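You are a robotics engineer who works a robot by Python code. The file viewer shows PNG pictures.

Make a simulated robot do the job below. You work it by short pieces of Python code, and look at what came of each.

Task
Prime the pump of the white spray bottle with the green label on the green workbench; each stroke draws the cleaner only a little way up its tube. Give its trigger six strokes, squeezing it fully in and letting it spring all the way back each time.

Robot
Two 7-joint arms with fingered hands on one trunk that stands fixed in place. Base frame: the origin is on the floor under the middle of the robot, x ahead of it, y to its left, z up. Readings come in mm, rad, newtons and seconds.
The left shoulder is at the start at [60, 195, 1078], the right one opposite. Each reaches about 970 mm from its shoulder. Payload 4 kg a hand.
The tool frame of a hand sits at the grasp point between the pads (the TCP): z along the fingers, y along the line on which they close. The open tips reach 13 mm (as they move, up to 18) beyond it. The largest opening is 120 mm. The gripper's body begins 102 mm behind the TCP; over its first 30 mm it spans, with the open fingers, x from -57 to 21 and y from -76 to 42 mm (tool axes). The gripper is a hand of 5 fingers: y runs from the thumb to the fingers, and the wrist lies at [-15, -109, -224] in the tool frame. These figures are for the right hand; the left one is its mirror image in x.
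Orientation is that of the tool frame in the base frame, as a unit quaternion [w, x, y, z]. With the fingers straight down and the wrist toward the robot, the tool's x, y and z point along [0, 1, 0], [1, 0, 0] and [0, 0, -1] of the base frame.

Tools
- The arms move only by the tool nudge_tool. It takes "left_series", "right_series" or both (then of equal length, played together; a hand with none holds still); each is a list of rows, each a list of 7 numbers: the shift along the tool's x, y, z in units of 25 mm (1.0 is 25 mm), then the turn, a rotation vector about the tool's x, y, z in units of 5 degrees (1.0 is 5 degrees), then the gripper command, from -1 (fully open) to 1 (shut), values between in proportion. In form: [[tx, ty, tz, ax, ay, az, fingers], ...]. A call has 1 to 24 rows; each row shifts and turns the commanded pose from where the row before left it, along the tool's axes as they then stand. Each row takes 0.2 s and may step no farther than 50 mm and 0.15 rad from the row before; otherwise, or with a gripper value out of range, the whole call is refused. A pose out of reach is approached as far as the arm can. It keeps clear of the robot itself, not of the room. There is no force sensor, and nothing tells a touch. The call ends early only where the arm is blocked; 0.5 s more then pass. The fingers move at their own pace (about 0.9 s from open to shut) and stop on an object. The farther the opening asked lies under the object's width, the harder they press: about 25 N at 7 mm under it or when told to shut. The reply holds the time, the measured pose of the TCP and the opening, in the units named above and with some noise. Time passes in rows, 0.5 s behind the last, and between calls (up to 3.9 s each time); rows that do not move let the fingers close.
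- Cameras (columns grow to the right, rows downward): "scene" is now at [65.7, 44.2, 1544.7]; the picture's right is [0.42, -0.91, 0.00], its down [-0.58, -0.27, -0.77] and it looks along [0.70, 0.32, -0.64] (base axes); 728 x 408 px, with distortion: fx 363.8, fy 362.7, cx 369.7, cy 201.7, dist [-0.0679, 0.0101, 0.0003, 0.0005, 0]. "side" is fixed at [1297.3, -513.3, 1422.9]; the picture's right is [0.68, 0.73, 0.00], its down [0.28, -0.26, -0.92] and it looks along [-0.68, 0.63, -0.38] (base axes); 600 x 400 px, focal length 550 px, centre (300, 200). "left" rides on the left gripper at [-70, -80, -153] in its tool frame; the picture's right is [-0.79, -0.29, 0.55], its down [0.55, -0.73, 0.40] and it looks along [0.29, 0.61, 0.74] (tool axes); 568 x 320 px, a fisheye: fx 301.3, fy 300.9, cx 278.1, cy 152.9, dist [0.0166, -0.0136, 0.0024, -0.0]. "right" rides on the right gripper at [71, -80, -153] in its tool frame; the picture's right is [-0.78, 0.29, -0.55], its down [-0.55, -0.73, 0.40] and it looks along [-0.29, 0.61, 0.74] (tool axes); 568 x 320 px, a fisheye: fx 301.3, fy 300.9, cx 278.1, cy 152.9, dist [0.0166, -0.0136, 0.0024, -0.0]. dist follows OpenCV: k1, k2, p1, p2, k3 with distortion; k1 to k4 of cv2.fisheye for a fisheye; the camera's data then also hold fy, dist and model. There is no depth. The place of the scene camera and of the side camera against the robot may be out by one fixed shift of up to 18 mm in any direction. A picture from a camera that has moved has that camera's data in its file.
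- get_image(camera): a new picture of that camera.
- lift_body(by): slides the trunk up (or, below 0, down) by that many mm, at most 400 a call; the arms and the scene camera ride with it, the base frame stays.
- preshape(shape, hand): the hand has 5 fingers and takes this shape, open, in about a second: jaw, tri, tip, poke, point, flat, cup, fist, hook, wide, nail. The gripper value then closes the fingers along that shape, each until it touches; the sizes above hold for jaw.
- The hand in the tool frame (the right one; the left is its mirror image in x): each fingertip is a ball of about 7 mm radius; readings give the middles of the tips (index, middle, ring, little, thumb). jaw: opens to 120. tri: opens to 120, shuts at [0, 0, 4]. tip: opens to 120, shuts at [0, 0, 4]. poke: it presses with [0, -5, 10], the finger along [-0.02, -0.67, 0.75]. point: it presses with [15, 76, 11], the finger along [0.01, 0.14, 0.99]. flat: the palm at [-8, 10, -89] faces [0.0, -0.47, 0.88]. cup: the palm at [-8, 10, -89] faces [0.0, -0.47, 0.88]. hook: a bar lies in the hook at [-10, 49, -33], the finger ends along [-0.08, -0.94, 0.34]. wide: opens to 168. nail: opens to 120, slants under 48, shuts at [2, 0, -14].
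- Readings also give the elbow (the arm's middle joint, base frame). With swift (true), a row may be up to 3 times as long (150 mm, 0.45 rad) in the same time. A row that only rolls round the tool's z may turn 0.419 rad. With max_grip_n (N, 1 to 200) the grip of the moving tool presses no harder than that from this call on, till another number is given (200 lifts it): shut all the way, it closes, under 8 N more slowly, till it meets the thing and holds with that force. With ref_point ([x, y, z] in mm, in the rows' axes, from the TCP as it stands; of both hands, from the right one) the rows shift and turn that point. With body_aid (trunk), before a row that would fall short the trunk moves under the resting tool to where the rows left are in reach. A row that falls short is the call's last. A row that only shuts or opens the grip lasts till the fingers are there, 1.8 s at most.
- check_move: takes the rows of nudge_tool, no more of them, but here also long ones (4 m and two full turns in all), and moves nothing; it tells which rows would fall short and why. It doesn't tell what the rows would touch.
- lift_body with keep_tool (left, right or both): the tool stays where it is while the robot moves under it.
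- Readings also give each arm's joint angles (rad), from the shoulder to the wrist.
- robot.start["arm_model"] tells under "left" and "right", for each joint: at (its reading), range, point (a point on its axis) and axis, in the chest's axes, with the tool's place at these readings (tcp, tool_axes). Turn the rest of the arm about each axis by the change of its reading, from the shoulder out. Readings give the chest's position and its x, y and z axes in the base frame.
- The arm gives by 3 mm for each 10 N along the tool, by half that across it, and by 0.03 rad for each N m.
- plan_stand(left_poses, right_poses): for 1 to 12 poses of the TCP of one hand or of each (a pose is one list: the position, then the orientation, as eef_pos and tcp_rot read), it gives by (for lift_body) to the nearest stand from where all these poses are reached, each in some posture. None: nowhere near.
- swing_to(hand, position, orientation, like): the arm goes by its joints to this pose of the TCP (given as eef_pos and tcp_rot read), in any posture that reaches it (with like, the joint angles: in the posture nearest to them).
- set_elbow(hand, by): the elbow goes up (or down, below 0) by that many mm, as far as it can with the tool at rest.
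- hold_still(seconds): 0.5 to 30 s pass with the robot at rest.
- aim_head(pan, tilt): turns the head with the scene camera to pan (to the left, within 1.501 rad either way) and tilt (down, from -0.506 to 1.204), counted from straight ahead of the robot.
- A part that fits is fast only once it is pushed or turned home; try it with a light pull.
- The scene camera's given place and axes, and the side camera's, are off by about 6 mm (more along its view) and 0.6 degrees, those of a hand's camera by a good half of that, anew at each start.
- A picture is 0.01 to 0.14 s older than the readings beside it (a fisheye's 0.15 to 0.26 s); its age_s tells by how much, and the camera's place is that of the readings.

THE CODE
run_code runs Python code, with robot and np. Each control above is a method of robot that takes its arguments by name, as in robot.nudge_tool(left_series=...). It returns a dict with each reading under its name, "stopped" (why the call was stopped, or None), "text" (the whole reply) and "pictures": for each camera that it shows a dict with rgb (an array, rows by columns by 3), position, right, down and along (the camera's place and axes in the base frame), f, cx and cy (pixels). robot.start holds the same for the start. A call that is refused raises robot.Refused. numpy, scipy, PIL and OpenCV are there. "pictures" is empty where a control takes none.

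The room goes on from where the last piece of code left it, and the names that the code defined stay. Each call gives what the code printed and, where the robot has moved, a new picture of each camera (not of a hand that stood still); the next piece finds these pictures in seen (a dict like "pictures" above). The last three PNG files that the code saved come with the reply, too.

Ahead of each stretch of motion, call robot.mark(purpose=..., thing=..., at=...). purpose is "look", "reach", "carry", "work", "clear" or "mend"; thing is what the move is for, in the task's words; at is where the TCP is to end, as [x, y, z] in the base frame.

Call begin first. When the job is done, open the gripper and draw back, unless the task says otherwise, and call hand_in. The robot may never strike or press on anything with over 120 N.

Request:
begin()

```text
The code runs in /workdir/runs/start0.
t: 0.0
left_eef_pos: [448.7, 338.7, 1079.2]
left_tcp_rot: [-0.001, 0.707, 0.707, -0.001]
left_opening: 119.6
left_shape: jaw
left_fingertips: [[-6.4, 67.1, 4.9], [10.8, 66.8, 4.7], [28.0, 68.2, -0.3], [43.1, 69.5, -18.6], [-0.2, -67.3, 1.9]]
left_joint angles: [0.25, -0.297, 0.171, 2.276, -0.391, 0.503, 0.094]
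left_elbow: [-3.2, 290.1, 1415.1]
right_eef_pos: [552.1, -89.8, 1088.8]
right_tcp_rot: [0.0, 0.706, 0.708, -0.001]
right_opening: 119.5
right_shape: jaw
right_fingertips: [[5.5, 66.2, 5.5], [-11.3, 66.9, 5.7], [-28.6, 68.1, 0.5], [-42.9, 69.1, -18.0], [0.4, -67.2, 2.4]]
right_joint angles: [-0.426, 0.129, 0.065, 2.133, -1.03, 0.668, 1.143]
right_elbow: [133.6, -278.3, 1415.0]
trunk travel left (down, up): [-500.0, 90.0]
chest position: [1.2, -0.1, 1077.9]
chest axes: [[1.0, 0.0, -0.001], [0.0, 1.0, -0.0004], [0.001, 0.0004, 1.0]]
head pan, tilt: [0.435, 0.689]
at 0 s; pictures: scene, right, left, side
```

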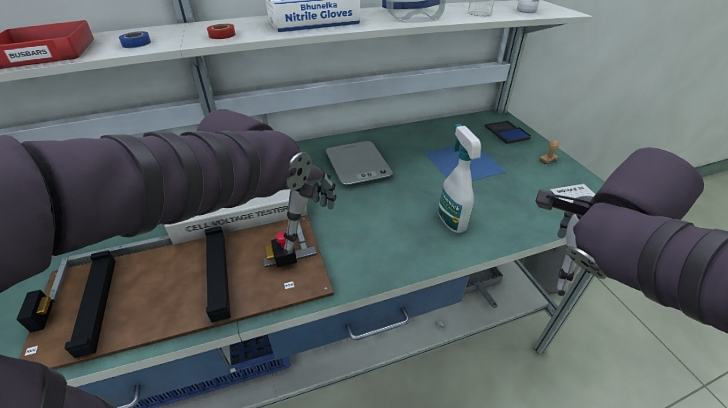

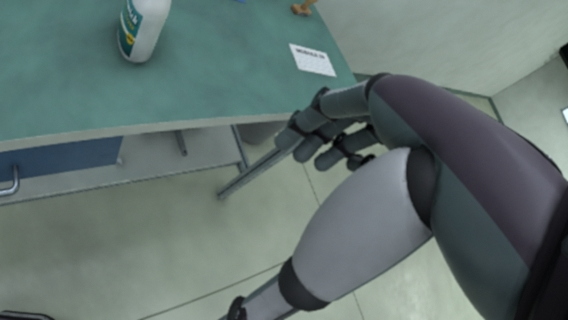

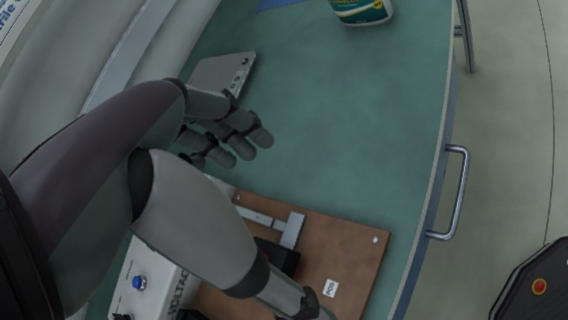

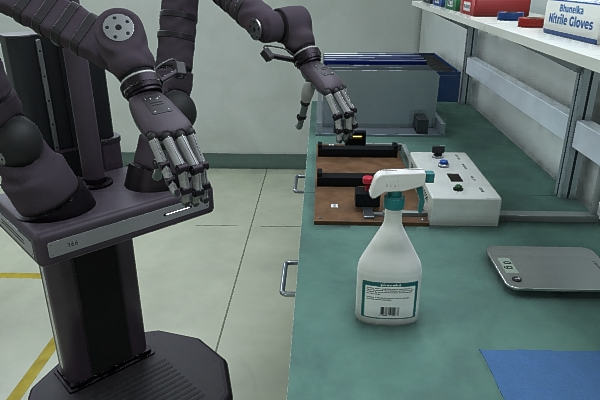

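```python
import numpy as np, cv2
from PIL import Image
s=robot.start
print(s.keys())
for k,v in s['pictures'].items():
    print(k,{a:(b if a!='rgb' else b.shape) for a,b in v.items()})
print(s['arm_model'])
def crop(p,box,sc,name):
    im=Image.fromarray(p['rgb']).crop(box); im=im.resize((im.width*sc,im.height*sc),Image.BICUBIC); im.save(name)
crop(s['pictures']['scene'],(410,110,510,250),7,'a.png')
crop(s['pictures']['side'],(335,155,455,335),6,'b.png')
```

```text
dict_keys(['stopped', 'text', 't', 'left_eef_pos', 'left_tcp_rot', 'left_opening', 'left_shape', 'left_fingertips', 'left_joint angles', 'left_elbow', 'right_eef_pos', 'right_tcp_rot', 'right_opening', 'right_shape', 'right_fingertips', 'right_joint angles', 'right_elbow', 'trunk travel left (down, up)', 'chest position', 'chest axes', 'head pan, tilt', 'pictures', 'arm_model'])
scene {'position': array([  65.7,   44.2, 1544.7]), 'right': array([ 0.4206, -0.9073,  0.    ]), 'down': array([-0.5784, -0.2681, -0.7705]), 'along': array([ 0.699 ,  0.324 , -0.6375]), 'f': 363.8, 'cx': 369.7, 'cy': 201.7, 'fy': 362.7, 'dist': array([-0.0679,  0.0101,  0.0003,  0.0005,  0.    ]), 'model': 'radial', 'age_s': 0.036, 'rgb': (408, 728, 3)}
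right {'position': array([ 471.7,  -19.8, 1244. ]), 'right': array([ 0.2913, -0.7847,  0.5472]), 'down': array([-0.735 , -0.5498, -0.3971]), 'along': array([ 0.6124, -0.2865, -0.7368]), 'f': 301.3, 'cx': 278.1, 'cy': 152.9, 'fy': 300.9, 'dist': array([ 0.0166, -0.0136,  0.0024, -0.    ]), 'model': 'fisheye', 'age_s': 0.216, 'rgb': (320, 568, 3)}
left {'position': array([ 368.9,  267.5, 1232.9]), 'right': array([-0.2915, -0.7855, -0.5458]), 'down': array([-0.7358,  0.5488, -0.3967]), 'along': array([ 0.6111,  0.286 , -0.7381]), 'f': 301.3, 'cx': 278.1, 'cy': 152.9, 'fy': 300.9, 'dist': array([ 0.0166, -0.0136,  0.0024, -0.    ]), 'model': 'fisheye', 'age_s': 0.176, 'rgb': (320, 568, 3)}
side {'position': array([1297.3, -513.3, 1422.9]), 'right': array([0.6802, 0.733 , 0.    ]), 'down': array([ 0.2793, -0.2592, -0.9246]), 'along': array([-0.6777,  0.6289, -0.381 ]), 'f': 549.5, 'cx': 300.0, 'cy': 200.0, 'age_s': 0.028, 'rgb': (400, 600, 3)}
{'left': {'at': [0.24941, -0.29601, 0.17104, 2.27626, -0.39095, 0.50318, 0.0939], 'range': [[-2.25147, 2.25147], [-1.46608, 2.05949], [-2.56563, 2.56563], [0.03491, 2.56563], [-2.86234, 2.86234], [-2.00713, 2.00713], [-3.00197, 3.00197]], 'point': [[59.1, 137.3, -155.7], [58.9, 194.2, 0.4], [28.9, 221.7, 98.0], [-5.0, 291.9, 334.9], [113.3, 298.2, 321.1], [337.3, 351.9, 226.2], [379.5, 352.0, 170.4]], 'axis': [[-0.0009, 0.3425, 0.9395], [-0.2465, 0.9104, -0.3322], [0.2836, -0.2599, -0.923], [-0.0852, 0.9519, -0.2943], [-0.9111, 0.0451, 0.4097], [0.0748, 0.9956, 0.0569], [-0.6026, -0.0003, 0.798]], 'slides': [False, False, False, False, False, False, False], 'tcp': [446.1, 337.0, 2.7], 'tool_axes': [[0.0, 1.0, 0.0004], [1.0, 0.0, 0.001], [0.001, 0.0004, -1.0]]}, 'right': {'at': [-0.42603, 0.12915, 0.06493, 2.13244, -1.03009, 0.66829, 1.14302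], 'range': [[-2.25147, 2.25147], [-1.46608, 2.05949], [-2.56563, 2.56563], [0.03491, 2.56563], [-2.86234, 2.86234], [-2.00713, 2.00713], [-3.00197, 3.00197]], 'point': [[59.1, -138.0, -155.8], [58.9, -195.1, 0.3], [71.2, -225.8, 100.6], [132.8, -279.2, 336.4], [230.8, -214.9, 314.2], [441.0, -106.2, 236.4], [483.2, -106.1, 180.5]], 'axis': [[0.0009, 0.3433, -0.9392], [-0.4136, 0.8553, 0.3122], [0.1163, -0.2905, 0.9498], [-0.4713, 0.8256, 0.3102], [0.678, 0.5641, -0.4713], [-0.7262, 0.415, -0.5481], [0.6026, 0.0003, -0.7981]], 'slides': [False, False, False, False, False, False, False], 'tcp': [549.9, -91.1, 12.8], 'tool_axes': [[0.0, 1.0, 0.0004], [1.0, 0.0, 0.0009], [0.0009, 0.0004, -1.0]]}}
at 0 s; pictures: a.png, b.png
```

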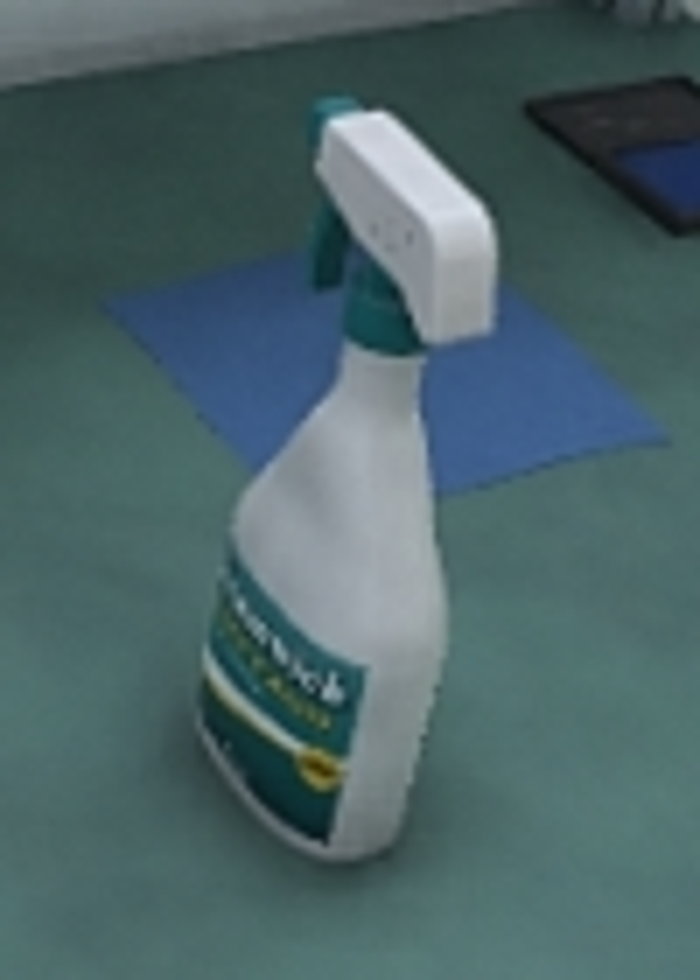

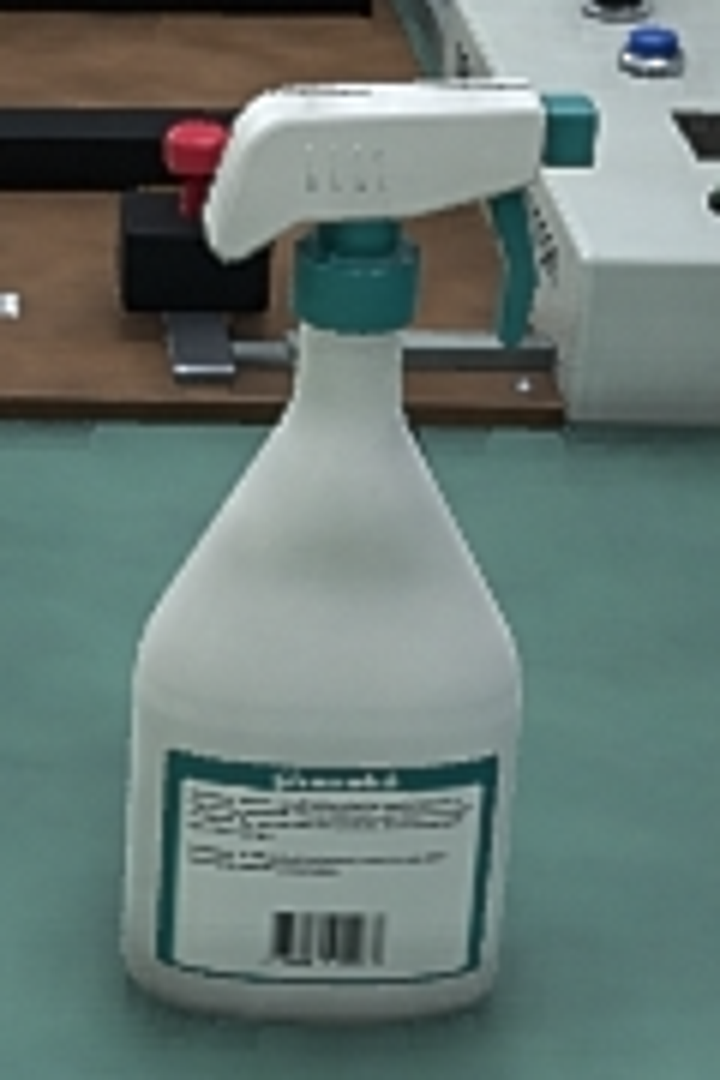

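```python
from scipy.spatial.transform import Rotation as Rot
def Kmat(p): return np.array([[p['f'],0,p['cx']],[0,p.get('fy',p['f']),p['cy']],[0,0,1.]])
def ray(p,uv):
    K=Kmat(p); pt=np.array([[uv]],float)
    if p.get('model')=='fisheye': x=cv2.fisheye.undistortPoints(pt,K,np.array(p['dist'],float))[0,0]
    elif 'dist' in p: x=cv2.undistortPoints(pt,K,np.array(p['dist'],float))[0,0]
    else: x=np.array([(uv[0]-p['cx'])/p['f'],(uv[1]-p['cy'])/p['f']])
    d=x[0]*p['right']+x[1]*p['down']+p['along']; return np.array(p['position'],float),d/np.linalg.norm(d)
def proj(p,P):
    P=np.atleast_2d(np.array(P,float))-p['position']; C=np.stack([P@p['right'],P@p['down'],P@p['along']],1)
    K=Kmat(p)
    if p.get('model')=='fisheye':
        r=np.hypot(C[:,0],C[:,1]); th=np.arctan2(r,C[:,2]); k=p['dist']
        td=th*(1+k[0]*th**2+k[1]*th**4+k[2]*th**6+k[3]*th**8)
        return np.stack([K[0,0]*td*C[:,0]/r+K[0,2],K[1,1]*td*C[:,1]/r+K[1,2]],1)
    return cv2.projectPoints(C,np.zeros(3),np.zeros(3),K,np.array(p.get('dist',np.zeros(5)),float))[0][:,0]
def tri(*rs):
    A=np.zeros((3,3));b=np.zeros(3)
    for o,d in rs:
        M=np.eye(3)-np.outer(d,d);A+=M;b+=M@o
    X=np.linalg.solve(A,b)
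    return X,[round(float(np.linalg.norm(np.cross(X-o,d))),1) for o,d in rs]
def onz(r,z):
    o,d=r; return o+d*(z-o[2])/d[2]
np.set_printoptions(precision=1,suppress=True)
P0=s['pictures']; sc=P0['scene']; sd=P0['side']
A=lambda x,y:(410+x/7-.5,110+y/7-.5); B=lambda x,y:(335+x/6-.5,155+y/6-.5)
for n,a,b in [('nozzle',A(335,115),B(572,115)),('trigtip',A(325,288),B(514,342)),('collar',A(388,315),B(357,275)),('tail',A(458,338),B(225,252)),('headfronttop',A(358,116),B(535,88))]:
    print(n,*tri(ray(sc,a),ray(sd,b)))
for c in P0: Image.fromarray(P0[c]['rgb']).resize((P0[c]['rgb'].shape[1]*2,P0[c]['rgb'].shape[0]*2),Image.BICUBIC).save(c+'.png') if c!='left' else None
```

```text
nozzle [ 848.1  179.  1139.2] [2.5, 2.5]
trigtip [ 842.5  171.3 1076.1] [2.8, 2.8]
collar [ 809.5  144.2 1092.1] [1.9, 1.9]
tail [ 788.3  117.  1101.1] [3.6, 3.6]
headfronttop [ 840.9  170.8 1145.6] [1.2, 1.2]
at 0 s; pictures: scene.png, right.png, side.png
```

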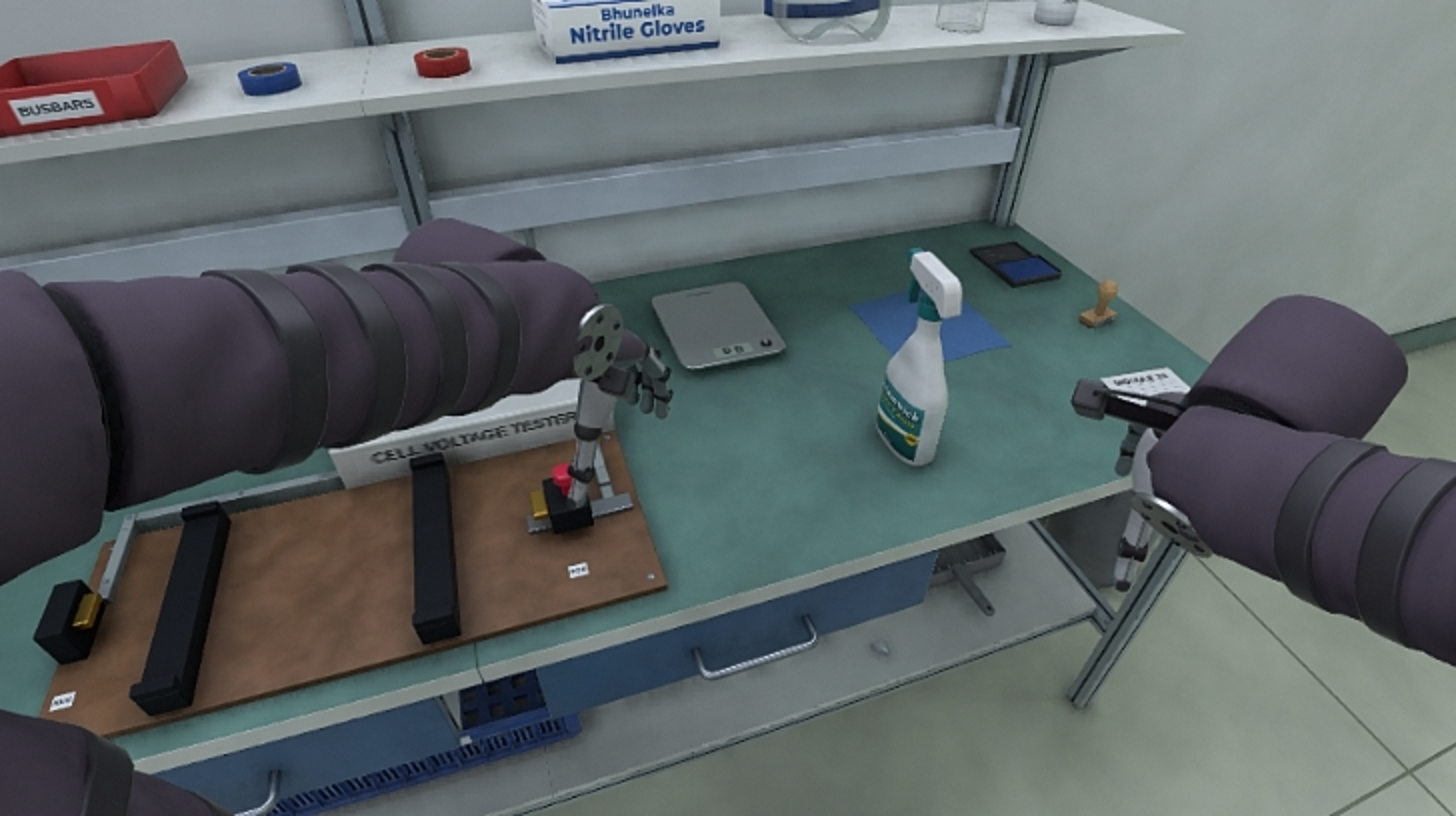

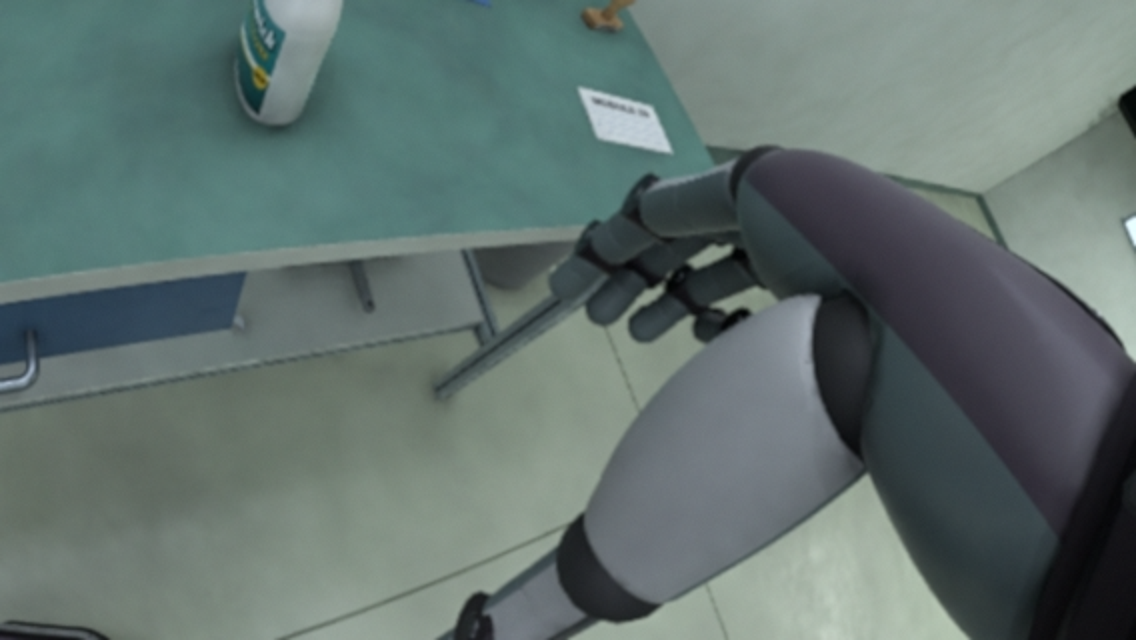

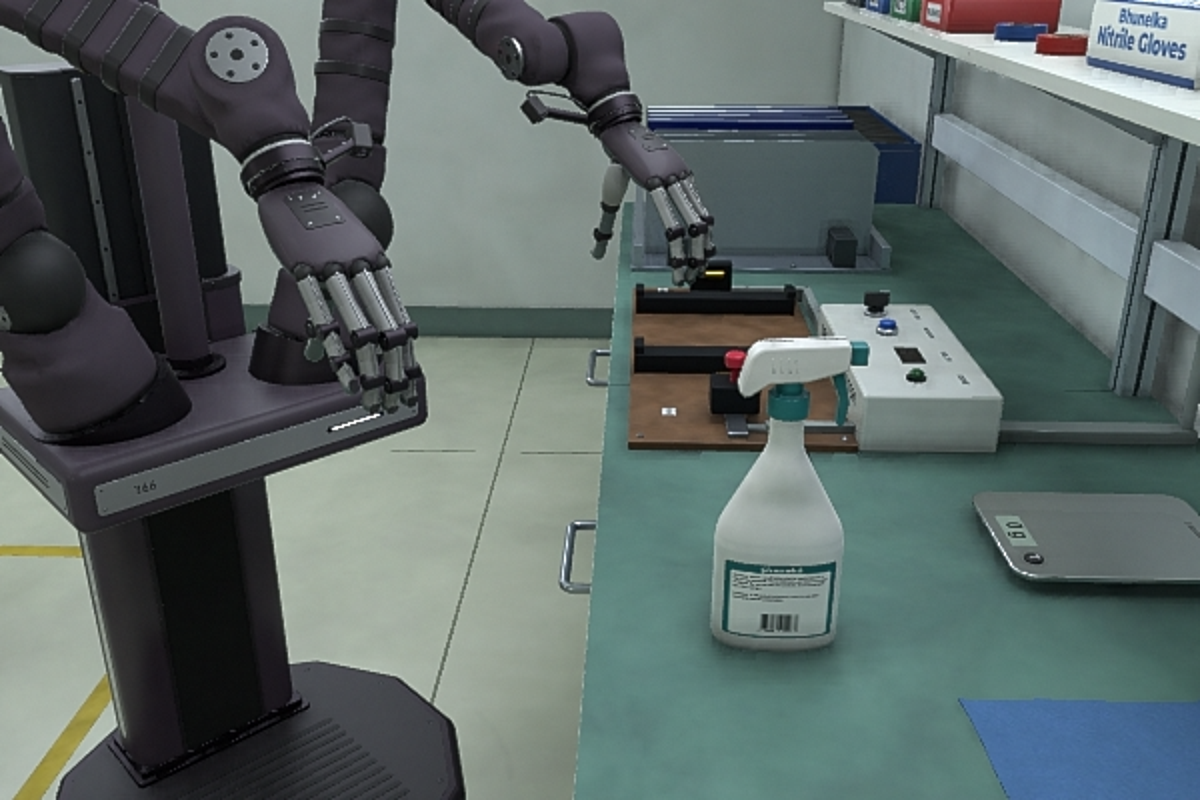

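```python
def avg(cam,n=8):
    ps=[robot.get_image(camera=cam)['pictures'][cam] for i in range(n)]
    p=dict(ps[-1]); p['rgb']=np.mean([q['rgb'].astype(float) for q in ps],0).round().astype(np.uint8)
    p['position']=np.mean([q['position'] for q in ps],0)
    return p
from PIL import ImageDraw
def zoom(p,box,k,name,pts=None,grid=10,gain=1.0,lines=None):
    rgb=np.clip(p['rgb'].astype(float)*gain,0,255).astype(np.uint8)
    im=Image.fromarray(rgb).crop(box); im=im.resize((im.width*k,im.height*k),Image.BICUBIC); d=ImageDraw.Draw(im)
    f=lambda u,v:((u+.5-box[0])*k,(v+.5-box[1])*k)
    if grid:
        for u in range(-(-box[0]//grid)*grid,box[2],grid):
            x=f(u,0)[0]; d.line([x,0,x,8],fill=(255,255,0)); d.text((x+2,8),str(u),fill=(255,255,0))
        for v in range(-(-box[1]//grid)*grid,box[3],grid):
            y=f(0,v)[1]; d.line([0,y,8,y],fill=(255,255,0)); d.text((10,y-5),str(v),fill=(255,255,0))
    if pts is not None:
        for u,v in proj(p,pts):
            x,y=f(u,v); d.ellipse([x-2,y-2,x+2,y+2],fill=(255,0,0))
    if lines is not None:
        for L in lines:
            d.line([f(u,v) for u,v in proj(p,L)],fill=(255,0,0))
    im.save(name)
sc=avg('scene'); sd=avg('side')
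zoom(sc,(440,118,500,178),16,'a.png',gain=1.3)
zoom(sd,(360,160,445,230),13,'b.png')
print(sc['position'],sc['right'],sc['along'])
for n,a,b in [('board corner',(666/2-.5,586/2-.5),(629/2-.5,444/2-.5)),('cloth',(852/2-.5,306/2-.5),(959/2-.5,699/2-.5)),('screw',(651/2-.5,577/2-.5),(640/2-.5,436/2-.5)),('scalebtn',(767/2-.5,343/2-.5),(1034/2-.5,558/2-.5))]:
    print(n,*tri(ray(sc,a),ray(sd,b)))
```

```text
[  65.7   44.2 1544.7] [ 0.4 -0.9  0. ] [ 0.7  0.3 -0.6]
board corner [463.1 313.3 889.1] [7.0, 7.0]
cloth [977.3 241.7 909.2] [68.9, 68.9]
screw [463.2 331.5 894.2] [7.3, 7.3]
scalebtn [919.5 392.8 900.1] [4.7, 4.7]
at 0 s; pictures: a.png, b.png
```

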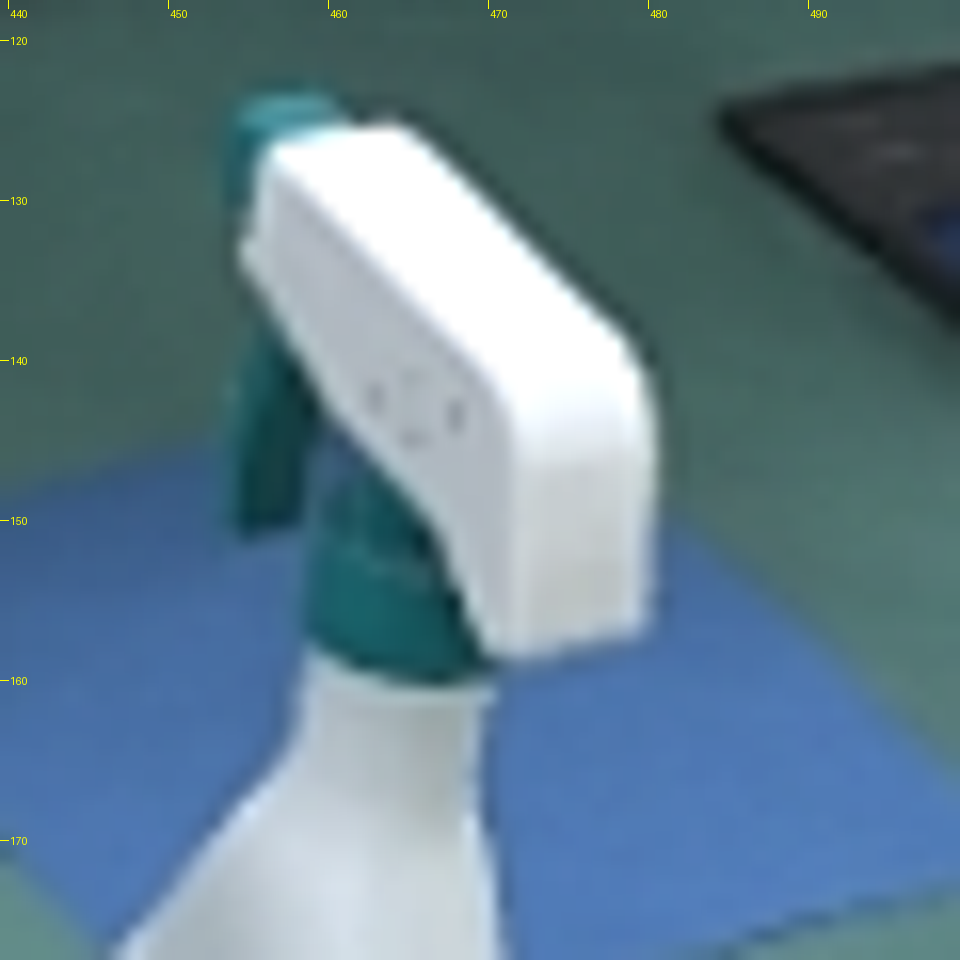

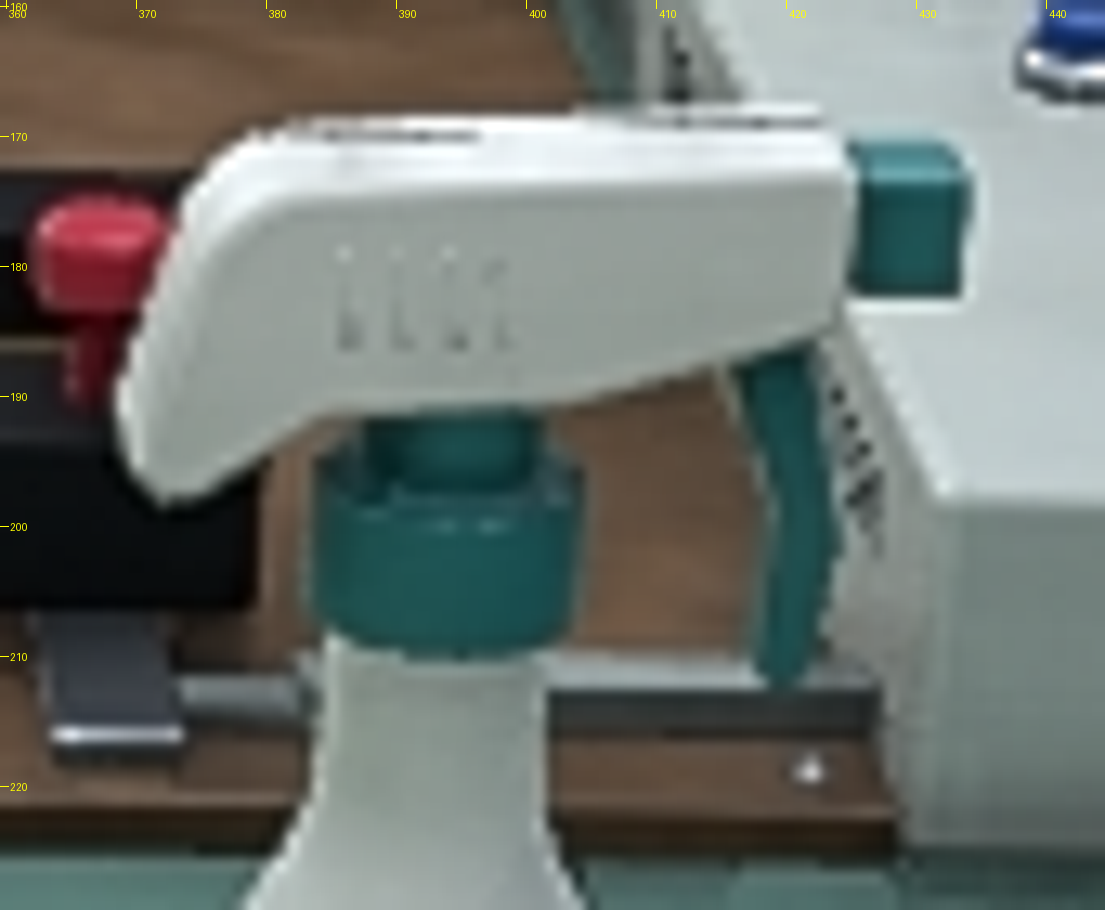

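```python
def ang(a,b): v=b-a; return np.degrees(np.arctan2(v[1],v[0]))
print(ang(onz(ray(sc,(470,140)),1146),onz(ray(sc,(456.8,127.8)),1146)), ang(onz(ray(sc,(478.5,139)),1146),onz(ray(sc,(465,125.6)),1146)))
print(ang(onz(ray(sd,(382,175)),1146),onz(ray(sd,(423,173)),1146)))
C,e=tri(ray(sc,(464.3,160.5-3.5)),ray(sd,(393.6,210.3-3.3))); print('collar bottom centre',C,e)
N,e=tri(ray(sc,(457.3,127.0)),ray(sd,(429,176.3))); print('nozzle centre',N,e, ang(C,N))
T,e=tri(ray(sc,(456.1,150.2)),ray(sd,(419.5,211.2))); print('trig tip',T,e, ang(C,T))
Tl,e=tri(ray(sc,(475,157.6)),ray(sd,(371,195.3))); print('tail',Tl,e, ang(Tl,N))
th=np.radians(43); d=np.array([np.cos(th),np.sin(th),0]); n=np.array([np.sin(th),-np.cos(th),0])
def onplane(r,P,n):
    o,dd=r; return o+dd*((P-o)@n)/(dd@n)
for nm,uv,off in [('collar back',(383.6,201),0),('collar front',(404,201),0),('collar top',(394,196),0),('neck back',(384.3,213),0),('neck front',(401.5,213),0),('neck back low',(383.3,220),0),('neck front low',(401.7,221),0),('shoulder f',(404.5,229),0),('tail bot',(372.3,198.3),11),('tail rear',(368.5,190),0),('trig tip',(419.5,212.3),5),('trig front low',(422,209),0),('trig front mid',(423.7,200),0),('trig front top',(422,187),0),('trig back mid',(418.7,200),0),('nozzle',(434,176),0),('head front bot',(424,184.5),11),('top',(400,174.3),11)]:
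    X=onplane(ray(sd,uv),C+n*off,n); print(nm, round((X-C)@d,1), round(X[2],1))
print('base', onplane(ray(sd,(387,324)),C+n*27,n))
```

```text
43.33094602384915 40.284830137727724
55.17253115269213
collar bottom centre [ 811.3  143.8 1082.6] [3.5, 3.5]
nozzle centre [ 848.1  178.3 1135.7] [3.3, 3.3] 43.164516161490404
trig tip [ 842.   170.6 1077.2] [3.4, 3.4] 41.11569453127413
tail [ 786.4  116.8 1102.7] [3.6, 3.6] 44.938197714208805
collar back -18.6 1089.6
collar front 13.3 1090.6
collar top -2.9 1098.6
neck back -16.3 1068.9
neck front 10.8 1069.8
neck back low -17.2 1056.6
neck front low 12.1 1055.8
shoulder f 17.6 1041.8
tail bot -37.4 1098.2
tail rear -43.3 1107.7
trig tip 38.2 1074.1
trig front low 42.5 1077.7
trig front mid 43.8 1093.2
trig front top 39.4 1115.0
trig back mid 36.1 1093.0
nozzle 56.1 1133.7
head front bot 40.3 1123.4
top 2.7 1139.0
base [827.9 122.3 876.9]
at 0 s; pictures: none, as the robot has not moved
```

```python
def Rq(q): return Rot.from_quat([q[1],q[2],q[3],q[0]])
def qR(R): q=R.as_quat(); return [q[3],q[0],q[1],q[2]]
def frame(thdeg):
    t=np.radians(thdeg); y=np.array([np.cos(t),np.sin(t),0]); x=np.array([0,0,-1.]); return Rot.from_matrix(np.stack([x,y,np.cross(x,y)],1))
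def rows_from(p0,R0,poses):
    rows=[];p,R=np.array(p0,float),R0
    for p1,R1,g in poses:
        t=R.inv().apply(p1-p)/25; w=np.degrees((R.inv()*R1).as_rotvec())/5
        rows.append([*map(float,t),*map(float,w),float(g)]); p,R=np.array(p1,float),R1
    return rows
G=lambda o:1-o/60.
Rg=frame(43); zt=Rg.apply([0,0,1]); yt=Rg.apply([0,1,0])
Pg=C+14.75*yt; Pg[2]=1085
Ppre=Pg-60*zt
p0=np.array(s['left_eef_pos']); R0=Rq(s['left_tcp_rot'])
def approach(p0,R0,N=20):
    ctrl=Ppre-110*zt
    w=(R0.inv()*Rg).as_rotvec(); out=[]
    for i in range(1,N+1):
        u=i/N; a=u*u*(3-2*u)
        ur=min(1,u/0.92); b=ur*ur*(3-2*ur)
        p=(1-a)**2*p0+2*a*(1-a)*ctrl+a*a*Ppre
        out.append((p,R0*Rot.from_rotvec(w*b),G(120-(120-86)*min(1,max(0,(i-8)/8)))))
    return out
ps=approach(p0,R0); rows=rows_from(p0,R0,ps)
print(Pg,Ppre,max(np.linalg.norm(r[:3])*25 for r in rows),max(np.radians(np.linalg.norm(r[3:6])*5) for r in rows))
r=robot.check_move(left_series=rows+[[0,0,2.4,0,0,0,G(86)],[0,-0.6,0,0,0,0,G(86)]]); print(r['text'])
```

```text
[ 822.1  153.9 1085. ] [ 781.2  197.8 1085. ] 29.58491881495926 0.13883209145960299
every row is in reach
left fingertips at the last pose, as now bent (base frame): [[862.0, 185.0, 1093.0], [862.0, 185.0, 1076.0], [859.0, 189.0, 1059.0], [848.0, 203.0, 1044.0], [762.0, 96.0, 1087.0]]
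at 0 s; pictures: scene, side
```

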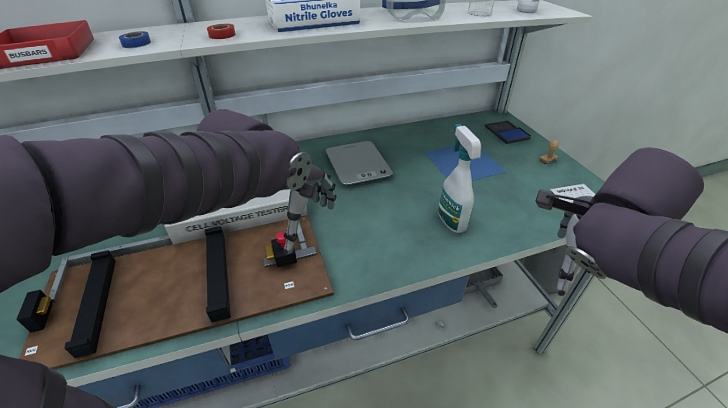

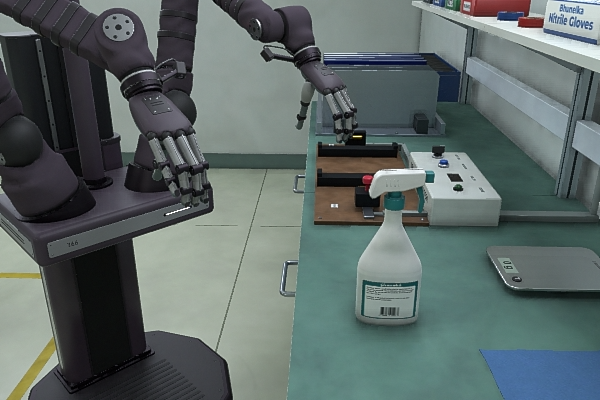

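```python
robot.mark(purpose="reach",thing="trigger of the white spray bottle",at=[float(v) for v in Pg])
r=robot.preshape(shape="tip",hand="left"); print(r['text'])
```

```text
t: 0.9
left_eef_pos: [448.8, 338.8, 1079.5]
left_tcp_rot: [-0.001, 0.707, 0.707, -0.001]
left_opening: 119.7
left_shape: tip
left_fingertips: [[0.6, 67.1, 5.6], [8.4, -6.3, -52.8], [24.4, -10.8, -59.7], [37.6, -12.9, -67.5], [-0.1, -66.5, 1.2]]
left_joint angles: [0.25, -0.295, 0.171, 2.274, -0.391, 0.504, 0.094]
left_elbow: [-0.8, 297.5, 1414.5]
right_eef_pos: [552.1, -89.7, 1089.0]
right_tcp_rot: [0.0, 0.706, 0.708, -0.001]
right_opening: 119.5
right_shape: jaw
right_fingertips: [[5.5, 66.2, 5.5], [-11.3, 66.9, 5.7], [-28.6, 68.1, 0.5], [-42.9, 69.1, -18.0], [0.4, -67.2, 2.4]]
right_joint angles: [-0.426, 0.131, 0.065, 2.131, -1.028, 0.67, 1.14]
right_elbow: [136.5, -278.1, 1414.0]
trunk travel left (down, up): [-500.0, 90.0]
chest position: [1.1, -0.2, 1077.9]
chest axes: [[1.0, 0.0, -0.001], [0.0, 1.0, -0.0004], [0.001, 0.0004, 1.0]]
head pan, tilt: [0.435, 0.689]
at 1 s; pictures: scene, side
```

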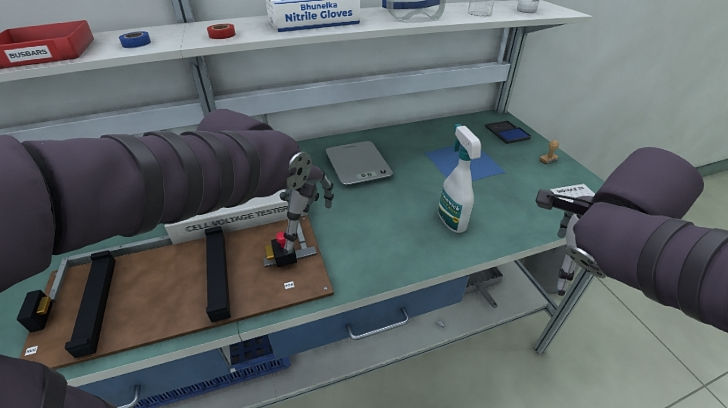

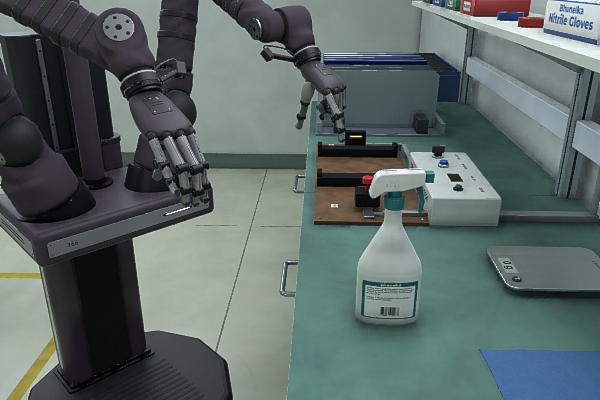

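```python
p0=np.array(r['left_eef_pos']); R0=Rq(r['left_tcp_rot'])
rows=rows_from(p0,R0,approach(p0,R0))
r=robot.nudge_tool(left_series=rows); print(r['text']); print(qR(Rg),Ppre)
L1=avg('left',4); S1=avg('side',4); H1=avg('scene',4)
def tips(r): return np.array(r['left_eef_pos'])+Rq(r['left_tcp_rot']).apply(np.array(r['left_fingertips']))
r1=r
zoom(L1,(0,0,568,320),2,'a.png',pts=np.vstack([tips(r)[[0,4]],C,N,T,Tl]),grid=20,gain=1.3)
zoom(S1,(300,110,460,240),7,'b.png',pts=tips(r)[[0,4]])
zoom(H1,(380,100,500,200),9,'c.png',pts=tips(r)[[0,4]],gain=1.3)
```

```text
t: 6.0
left_eef_pos: [778.7, 196.0, 1085.7]
left_tcp_rot: [0.649, 0.282, 0.648, -0.282]
left_opening: 86.9
left_shape: tip
left_fingertips: [[-0.8, 50.4, 4.7], [8.4, -7.3, -55.8], [23.8, -10.3, -65.7], [36.9, -9.7, -73.0], [0.0, -50.5, 3.9]]
left_joint angles: [0.384, 0.62, 0.129, 1.712, 2.489, 0.773, -1.525]
left_elbow: [281.2, 365.3, 1298.4]
right_eef_pos: [552.2, -89.6, 1089.1]
right_tcp_rot: [0.0, 0.706, 0.708, -0.001]
right_opening: 119.5
right_shape: jaw
right_fingertips: [[5.5, 66.2, 5.5], [-11.3, 66.9, 5.7], [-28.6, 68.1, 0.5], [-42.9, 69.1, -18.0], [0.4, -67.2, 2.4]]
right_joint angles: [-0.428, 0.127, 0.066, 2.133, -1.028, 0.67, 1.141]
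right_elbow: [133.4, -276.7, 1415.6]
left joints allow a turn about the tool's z of: [2.793, -4.712]
trunk travel left (down, up): [-500.0, 90.0]
chest position: [1.0, 1.3, 1077.5]
chest axes: [[1.0, 0.0, -0.0019], [0.0, 1.0, -0.0005], [0.0019, 0.0005, 1.0]]
head pan, tilt: [0.435, 0.689]
[np.float64(0.6484593973531609), np.float64(0.2819581706288636), np.float64(0.6484593973531609), np.float64(-0.2819581706288636)] [ 781.2  197.8 1085. ]
at 6 s; pictures: scene, left, side, a.png, b.png, c.png
```

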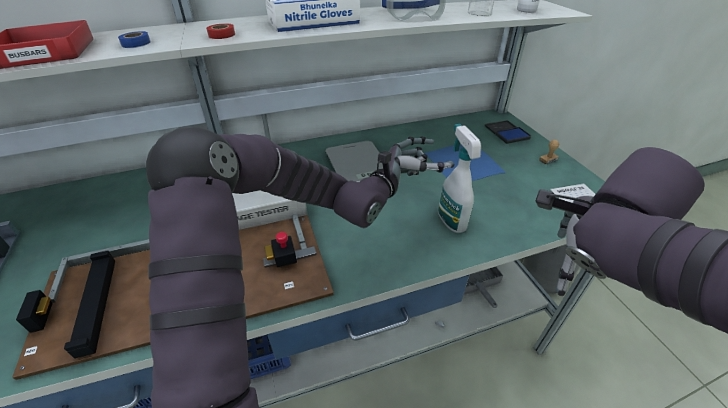

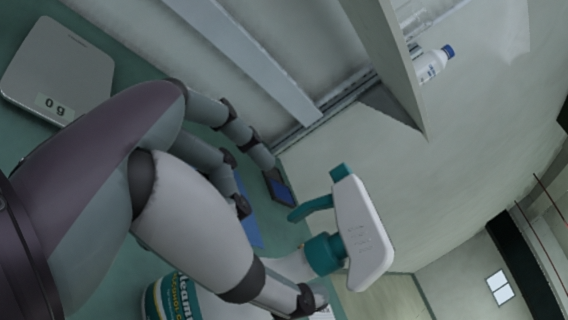

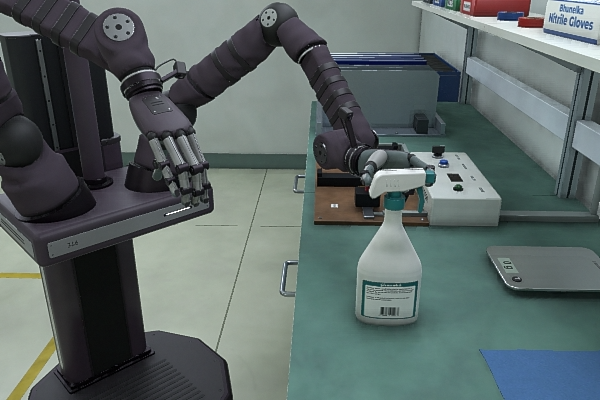

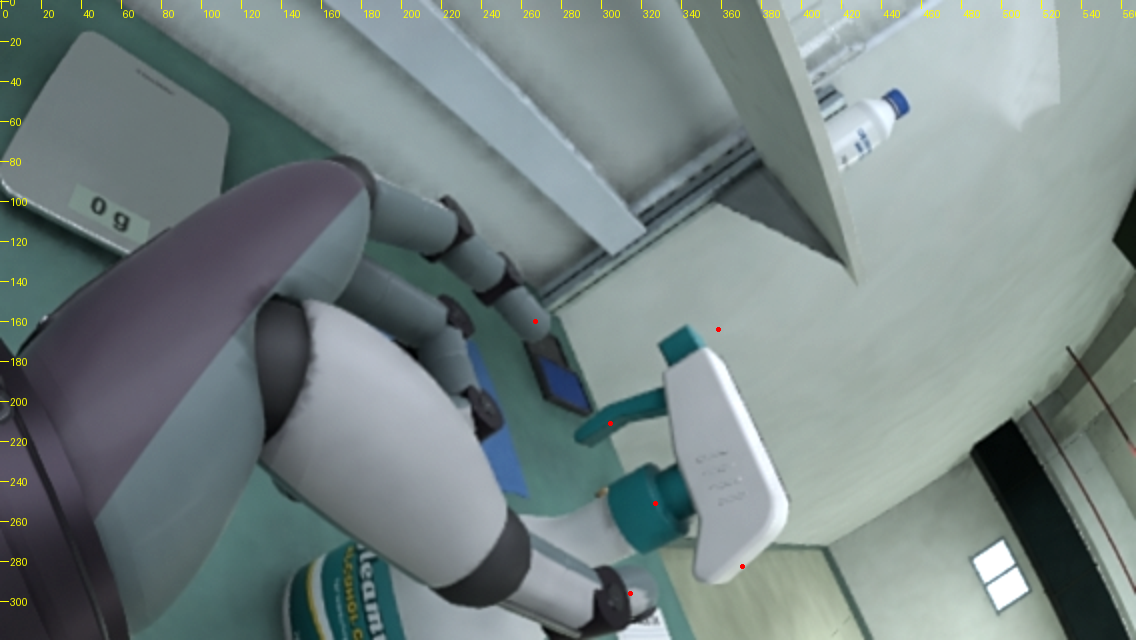

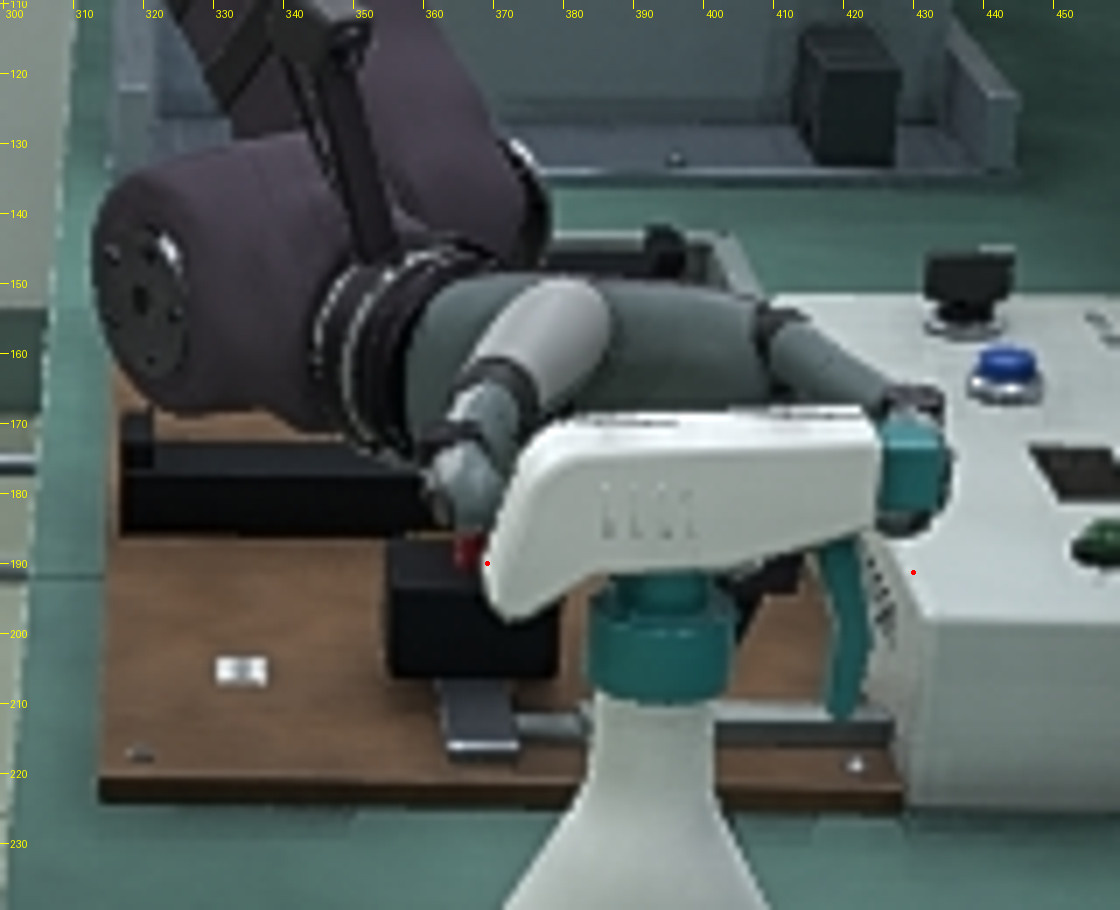

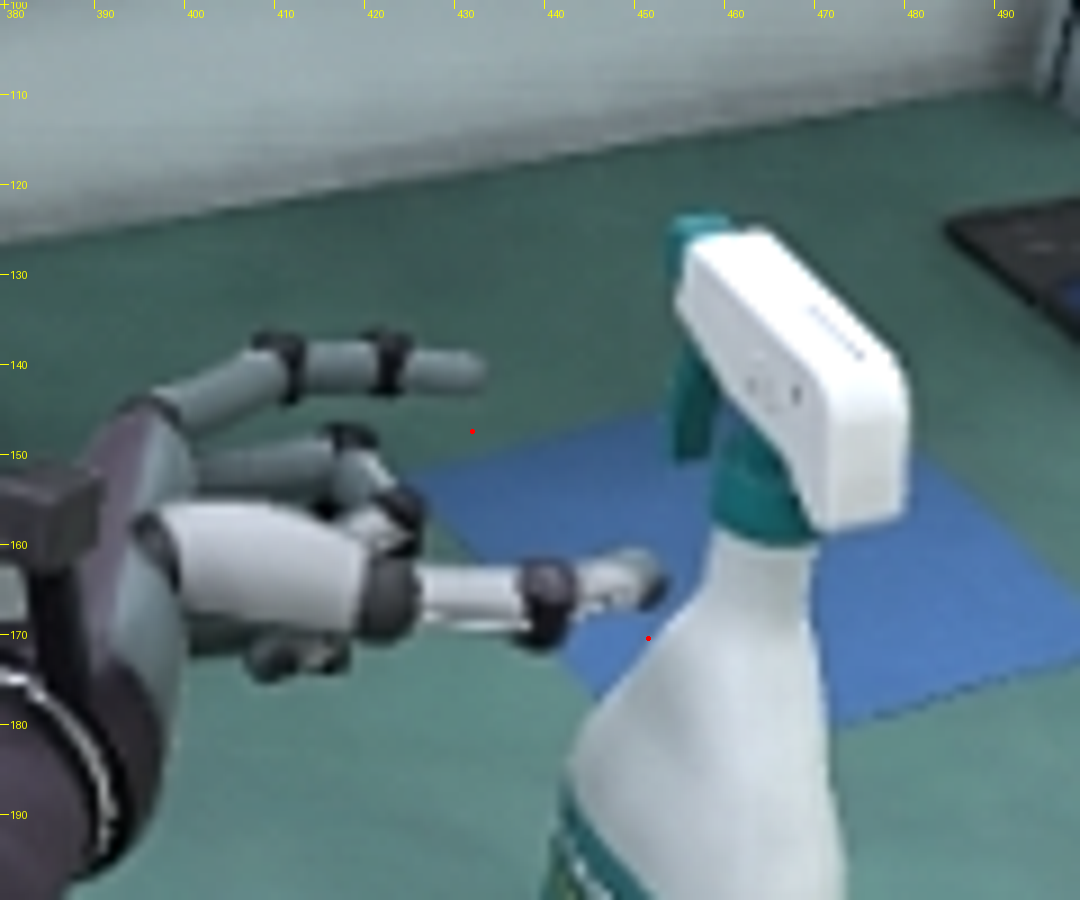

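```python
zoom(L1,(240,130,410,320),6,'a.png',pts=tips(r)[[0,4]],grid=10,gain=1.4)
tp=tips(r)
for nm,a,b,t in [('index',(431.2,140.9),(429.2,181.2),tp[0]),('thumb',(450.2,163.8),(366.6,180.6),tp[4])]:
    X,e=tri(ray(H1,a),ray(S1,b)); print(nm,X,e,t,X-t)
print(L1['position'],r['left_eef_pos'])
```

```text
index [ 815.1  229.2 1104.4] [1.7, 1.7] [ 818.8  226.9 1086.5] [-3.7  2.3 17.8]
thumb [ 738.5  161.2 1102.8] [3.2, 3.2] [ 744.4  158.7 1085.7] [-5.9  2.5 17.1]
[ 616.   252.5 1157.3] [778.7, 196.0, 1085.7]
at 6 s; pictures: a.png
```

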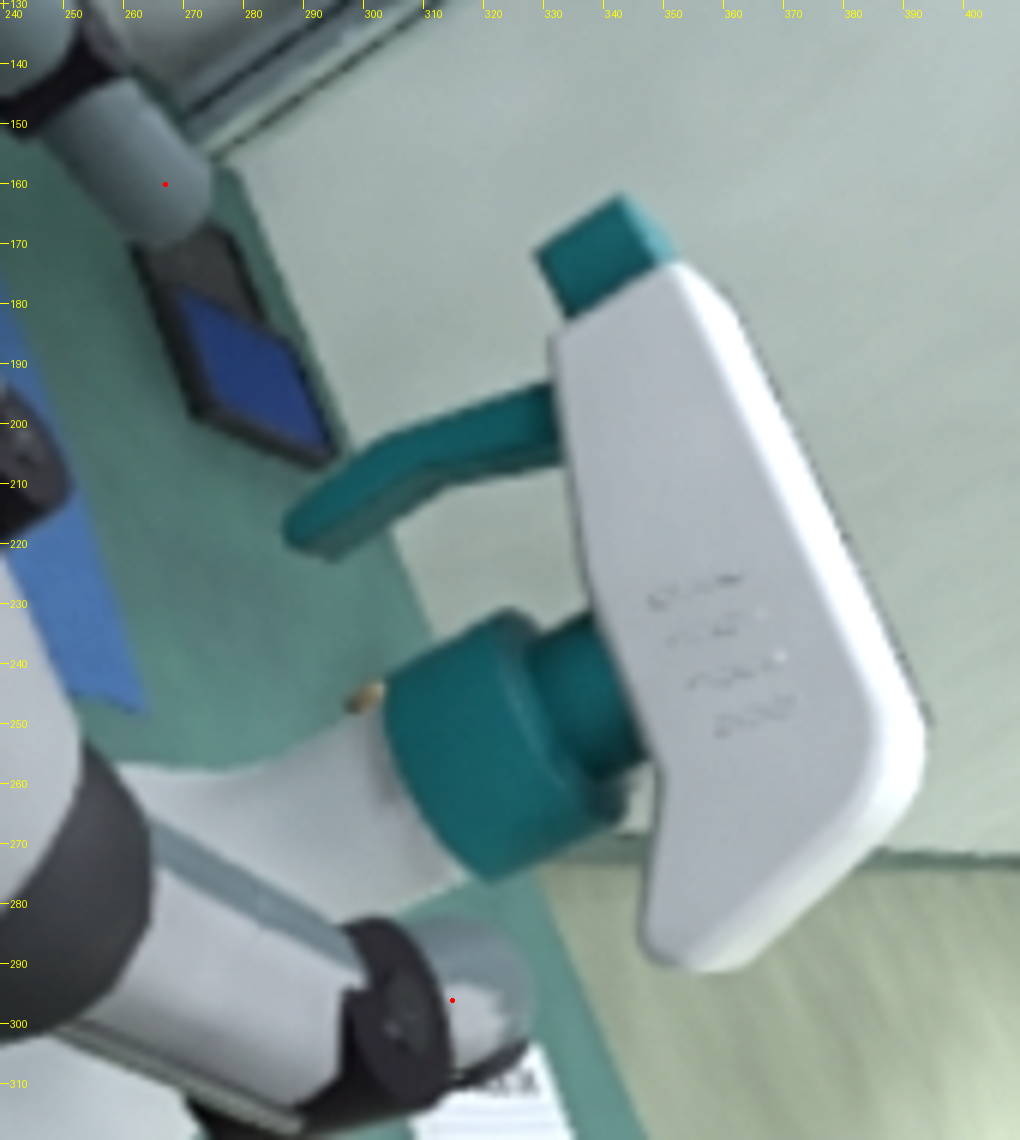

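```python
def fixcam(p,obs,pts):
    sh=[]
    for uv,X in zip(obs,pts):
        o,dd=ray(p,uv); v=X-o; sh.append(v-dd*(v@dd))
    return np.mean(sh,0),sh
shH,a=fixcam(H1,[(431.2,140.9),(450.2,163.8)],tp[[0,4]]); print(a)
shS,a=fixcam(S1,[(429.2,181.2),(366.6,180.6)],tp[[0,4]]); print(a)
def fx(p,sh): q=dict(p); q['position']=p['position']+sh; return q
Hc=fx(H1,shH); Sc=fx(S1,shS)
Pc=np.array(r['left_eef_pos']); Rc=Rq(r['left_tcp_rot'])
res={}
for nm,a,b,c in [('collarbot',(464.3,157),(393.6,207),(313,259.5)),('collartop',(464.6,150.3),(393.8,196.2),(333.5,248.5)),('nozzle',(457.3,127.0),(429,176.3),(342,174)),('trigtip',(456.1,150.2),(419.5,211.2),(292,219.5)),('tail',(475,157.6),(371,195.3),(356,288))]:
    X,e=tri(ray(Hc,a),ray(Sc,b),ray(L1,c)); X2,e2=tri(ray(Hc,a),ray(Sc,b)); X3,e3=tri(ray(Hc,a),ray(L1,c)); res[nm]=X
    print(nm,X,e,'tool',Rc.inv().apply(X-Pc),Rc.inv().apply(X2-Pc),Rc.inv().apply(X3-Pc))
print(ang(res['collarbot'],res['nozzle']),ang(res['collarbot'],res['trigtip']),ang(res['tail'],res['nozzle']))
# heading from the long top edge in the hand camera
z=res['nozzle'][2]+9
print(ang(onz(ray(L1,(382,240)),z),onz(ray(L1,(352.5,175.5)),z)))
Cn=res['collarbot']
for nm,uv,off in [('trig tip',(286.7,218),6),('trig low front',(288,214),6),('trig bend front',(304,202.5),6),('trig top front',(331,193),6),('trig bend back',(307,209),6),('trig top back',(333,202),6),('tail bot',(347,286),12),('tail under',(350,260),12),('head front bot',(332,186),12),('collar bot back',(321,276.5),0),('collar bot front',(304,243),0),('collar top back',(343,266),0),('collar top front',(324,231),0)]:
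    X=onplane(ray(L1,uv),Cn-zt*off,zt); print(nm, round((X-Cn)@yt,1), round(X[2],1))
```

```text
[array([ -6.5,  -5.6, -13.5]), array([ -6.6,  -6.5, -11.8])]
[array([  5.4,  -3.3, -15.7]), array([  7.3,  -0.9, -14.7])]
collarbot [ 816.5  140.6 1065.7] [0.9, 1.2, 0.9] tool [ 20.1 -10.2  66.3] [ 20.6 -10.2  65.9] [ 18.6 -10.9  64.7]
collartop [ 814.9  141.7 1084.7] [1.7, 2.4, 2.0] tool [  1.1 -10.5  64.4] [  2.4 -10.3  63.6] [ -1.7 -12.1  61. ]
nozzle [ 853.7  176.1 1118.7] [0.8, 1.6, 1.1] tool [-32.9  41.3  65.8] [-32.8  40.7  66.2] [-32.8  43.2  67. ]
trigtip [ 847.4  167.9 1060.3] [0.6, 1.5, 1.1] tool [25.5 31.1 67.4] [26.1 30.8 67.1] [24.4 30.8 66.5]
tail [ 792.2  113.2 1086.8] [1.4, 2.0, 2.5] tool [ -1.  -46.6  69.8] [  0.4 -47.   68.9] [ -2.7 -46.9  67.9]
43.64674683802976 41.414707689512696 45.65949329568053
27.06491889864587
trig tip 41.9 1060.3
trig low front 44.6 1062.7
trig bend front 46.1 1080.1
trig top front 40.3 1104.7
trig bend back 39.3 1080.4
trig top back 32.4 1103.0
tail bot -33.9 1088.5
tail under -17.6 1098.1
head front bot 42.0 1109.4
collar bot back -15.8 1067.9
collar bot front 16.5 1064.5
collar top back -16.2 1087.7
collar top front 17.1 1084.6
at 6 s; pictures: none, as the robot has not moved
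```

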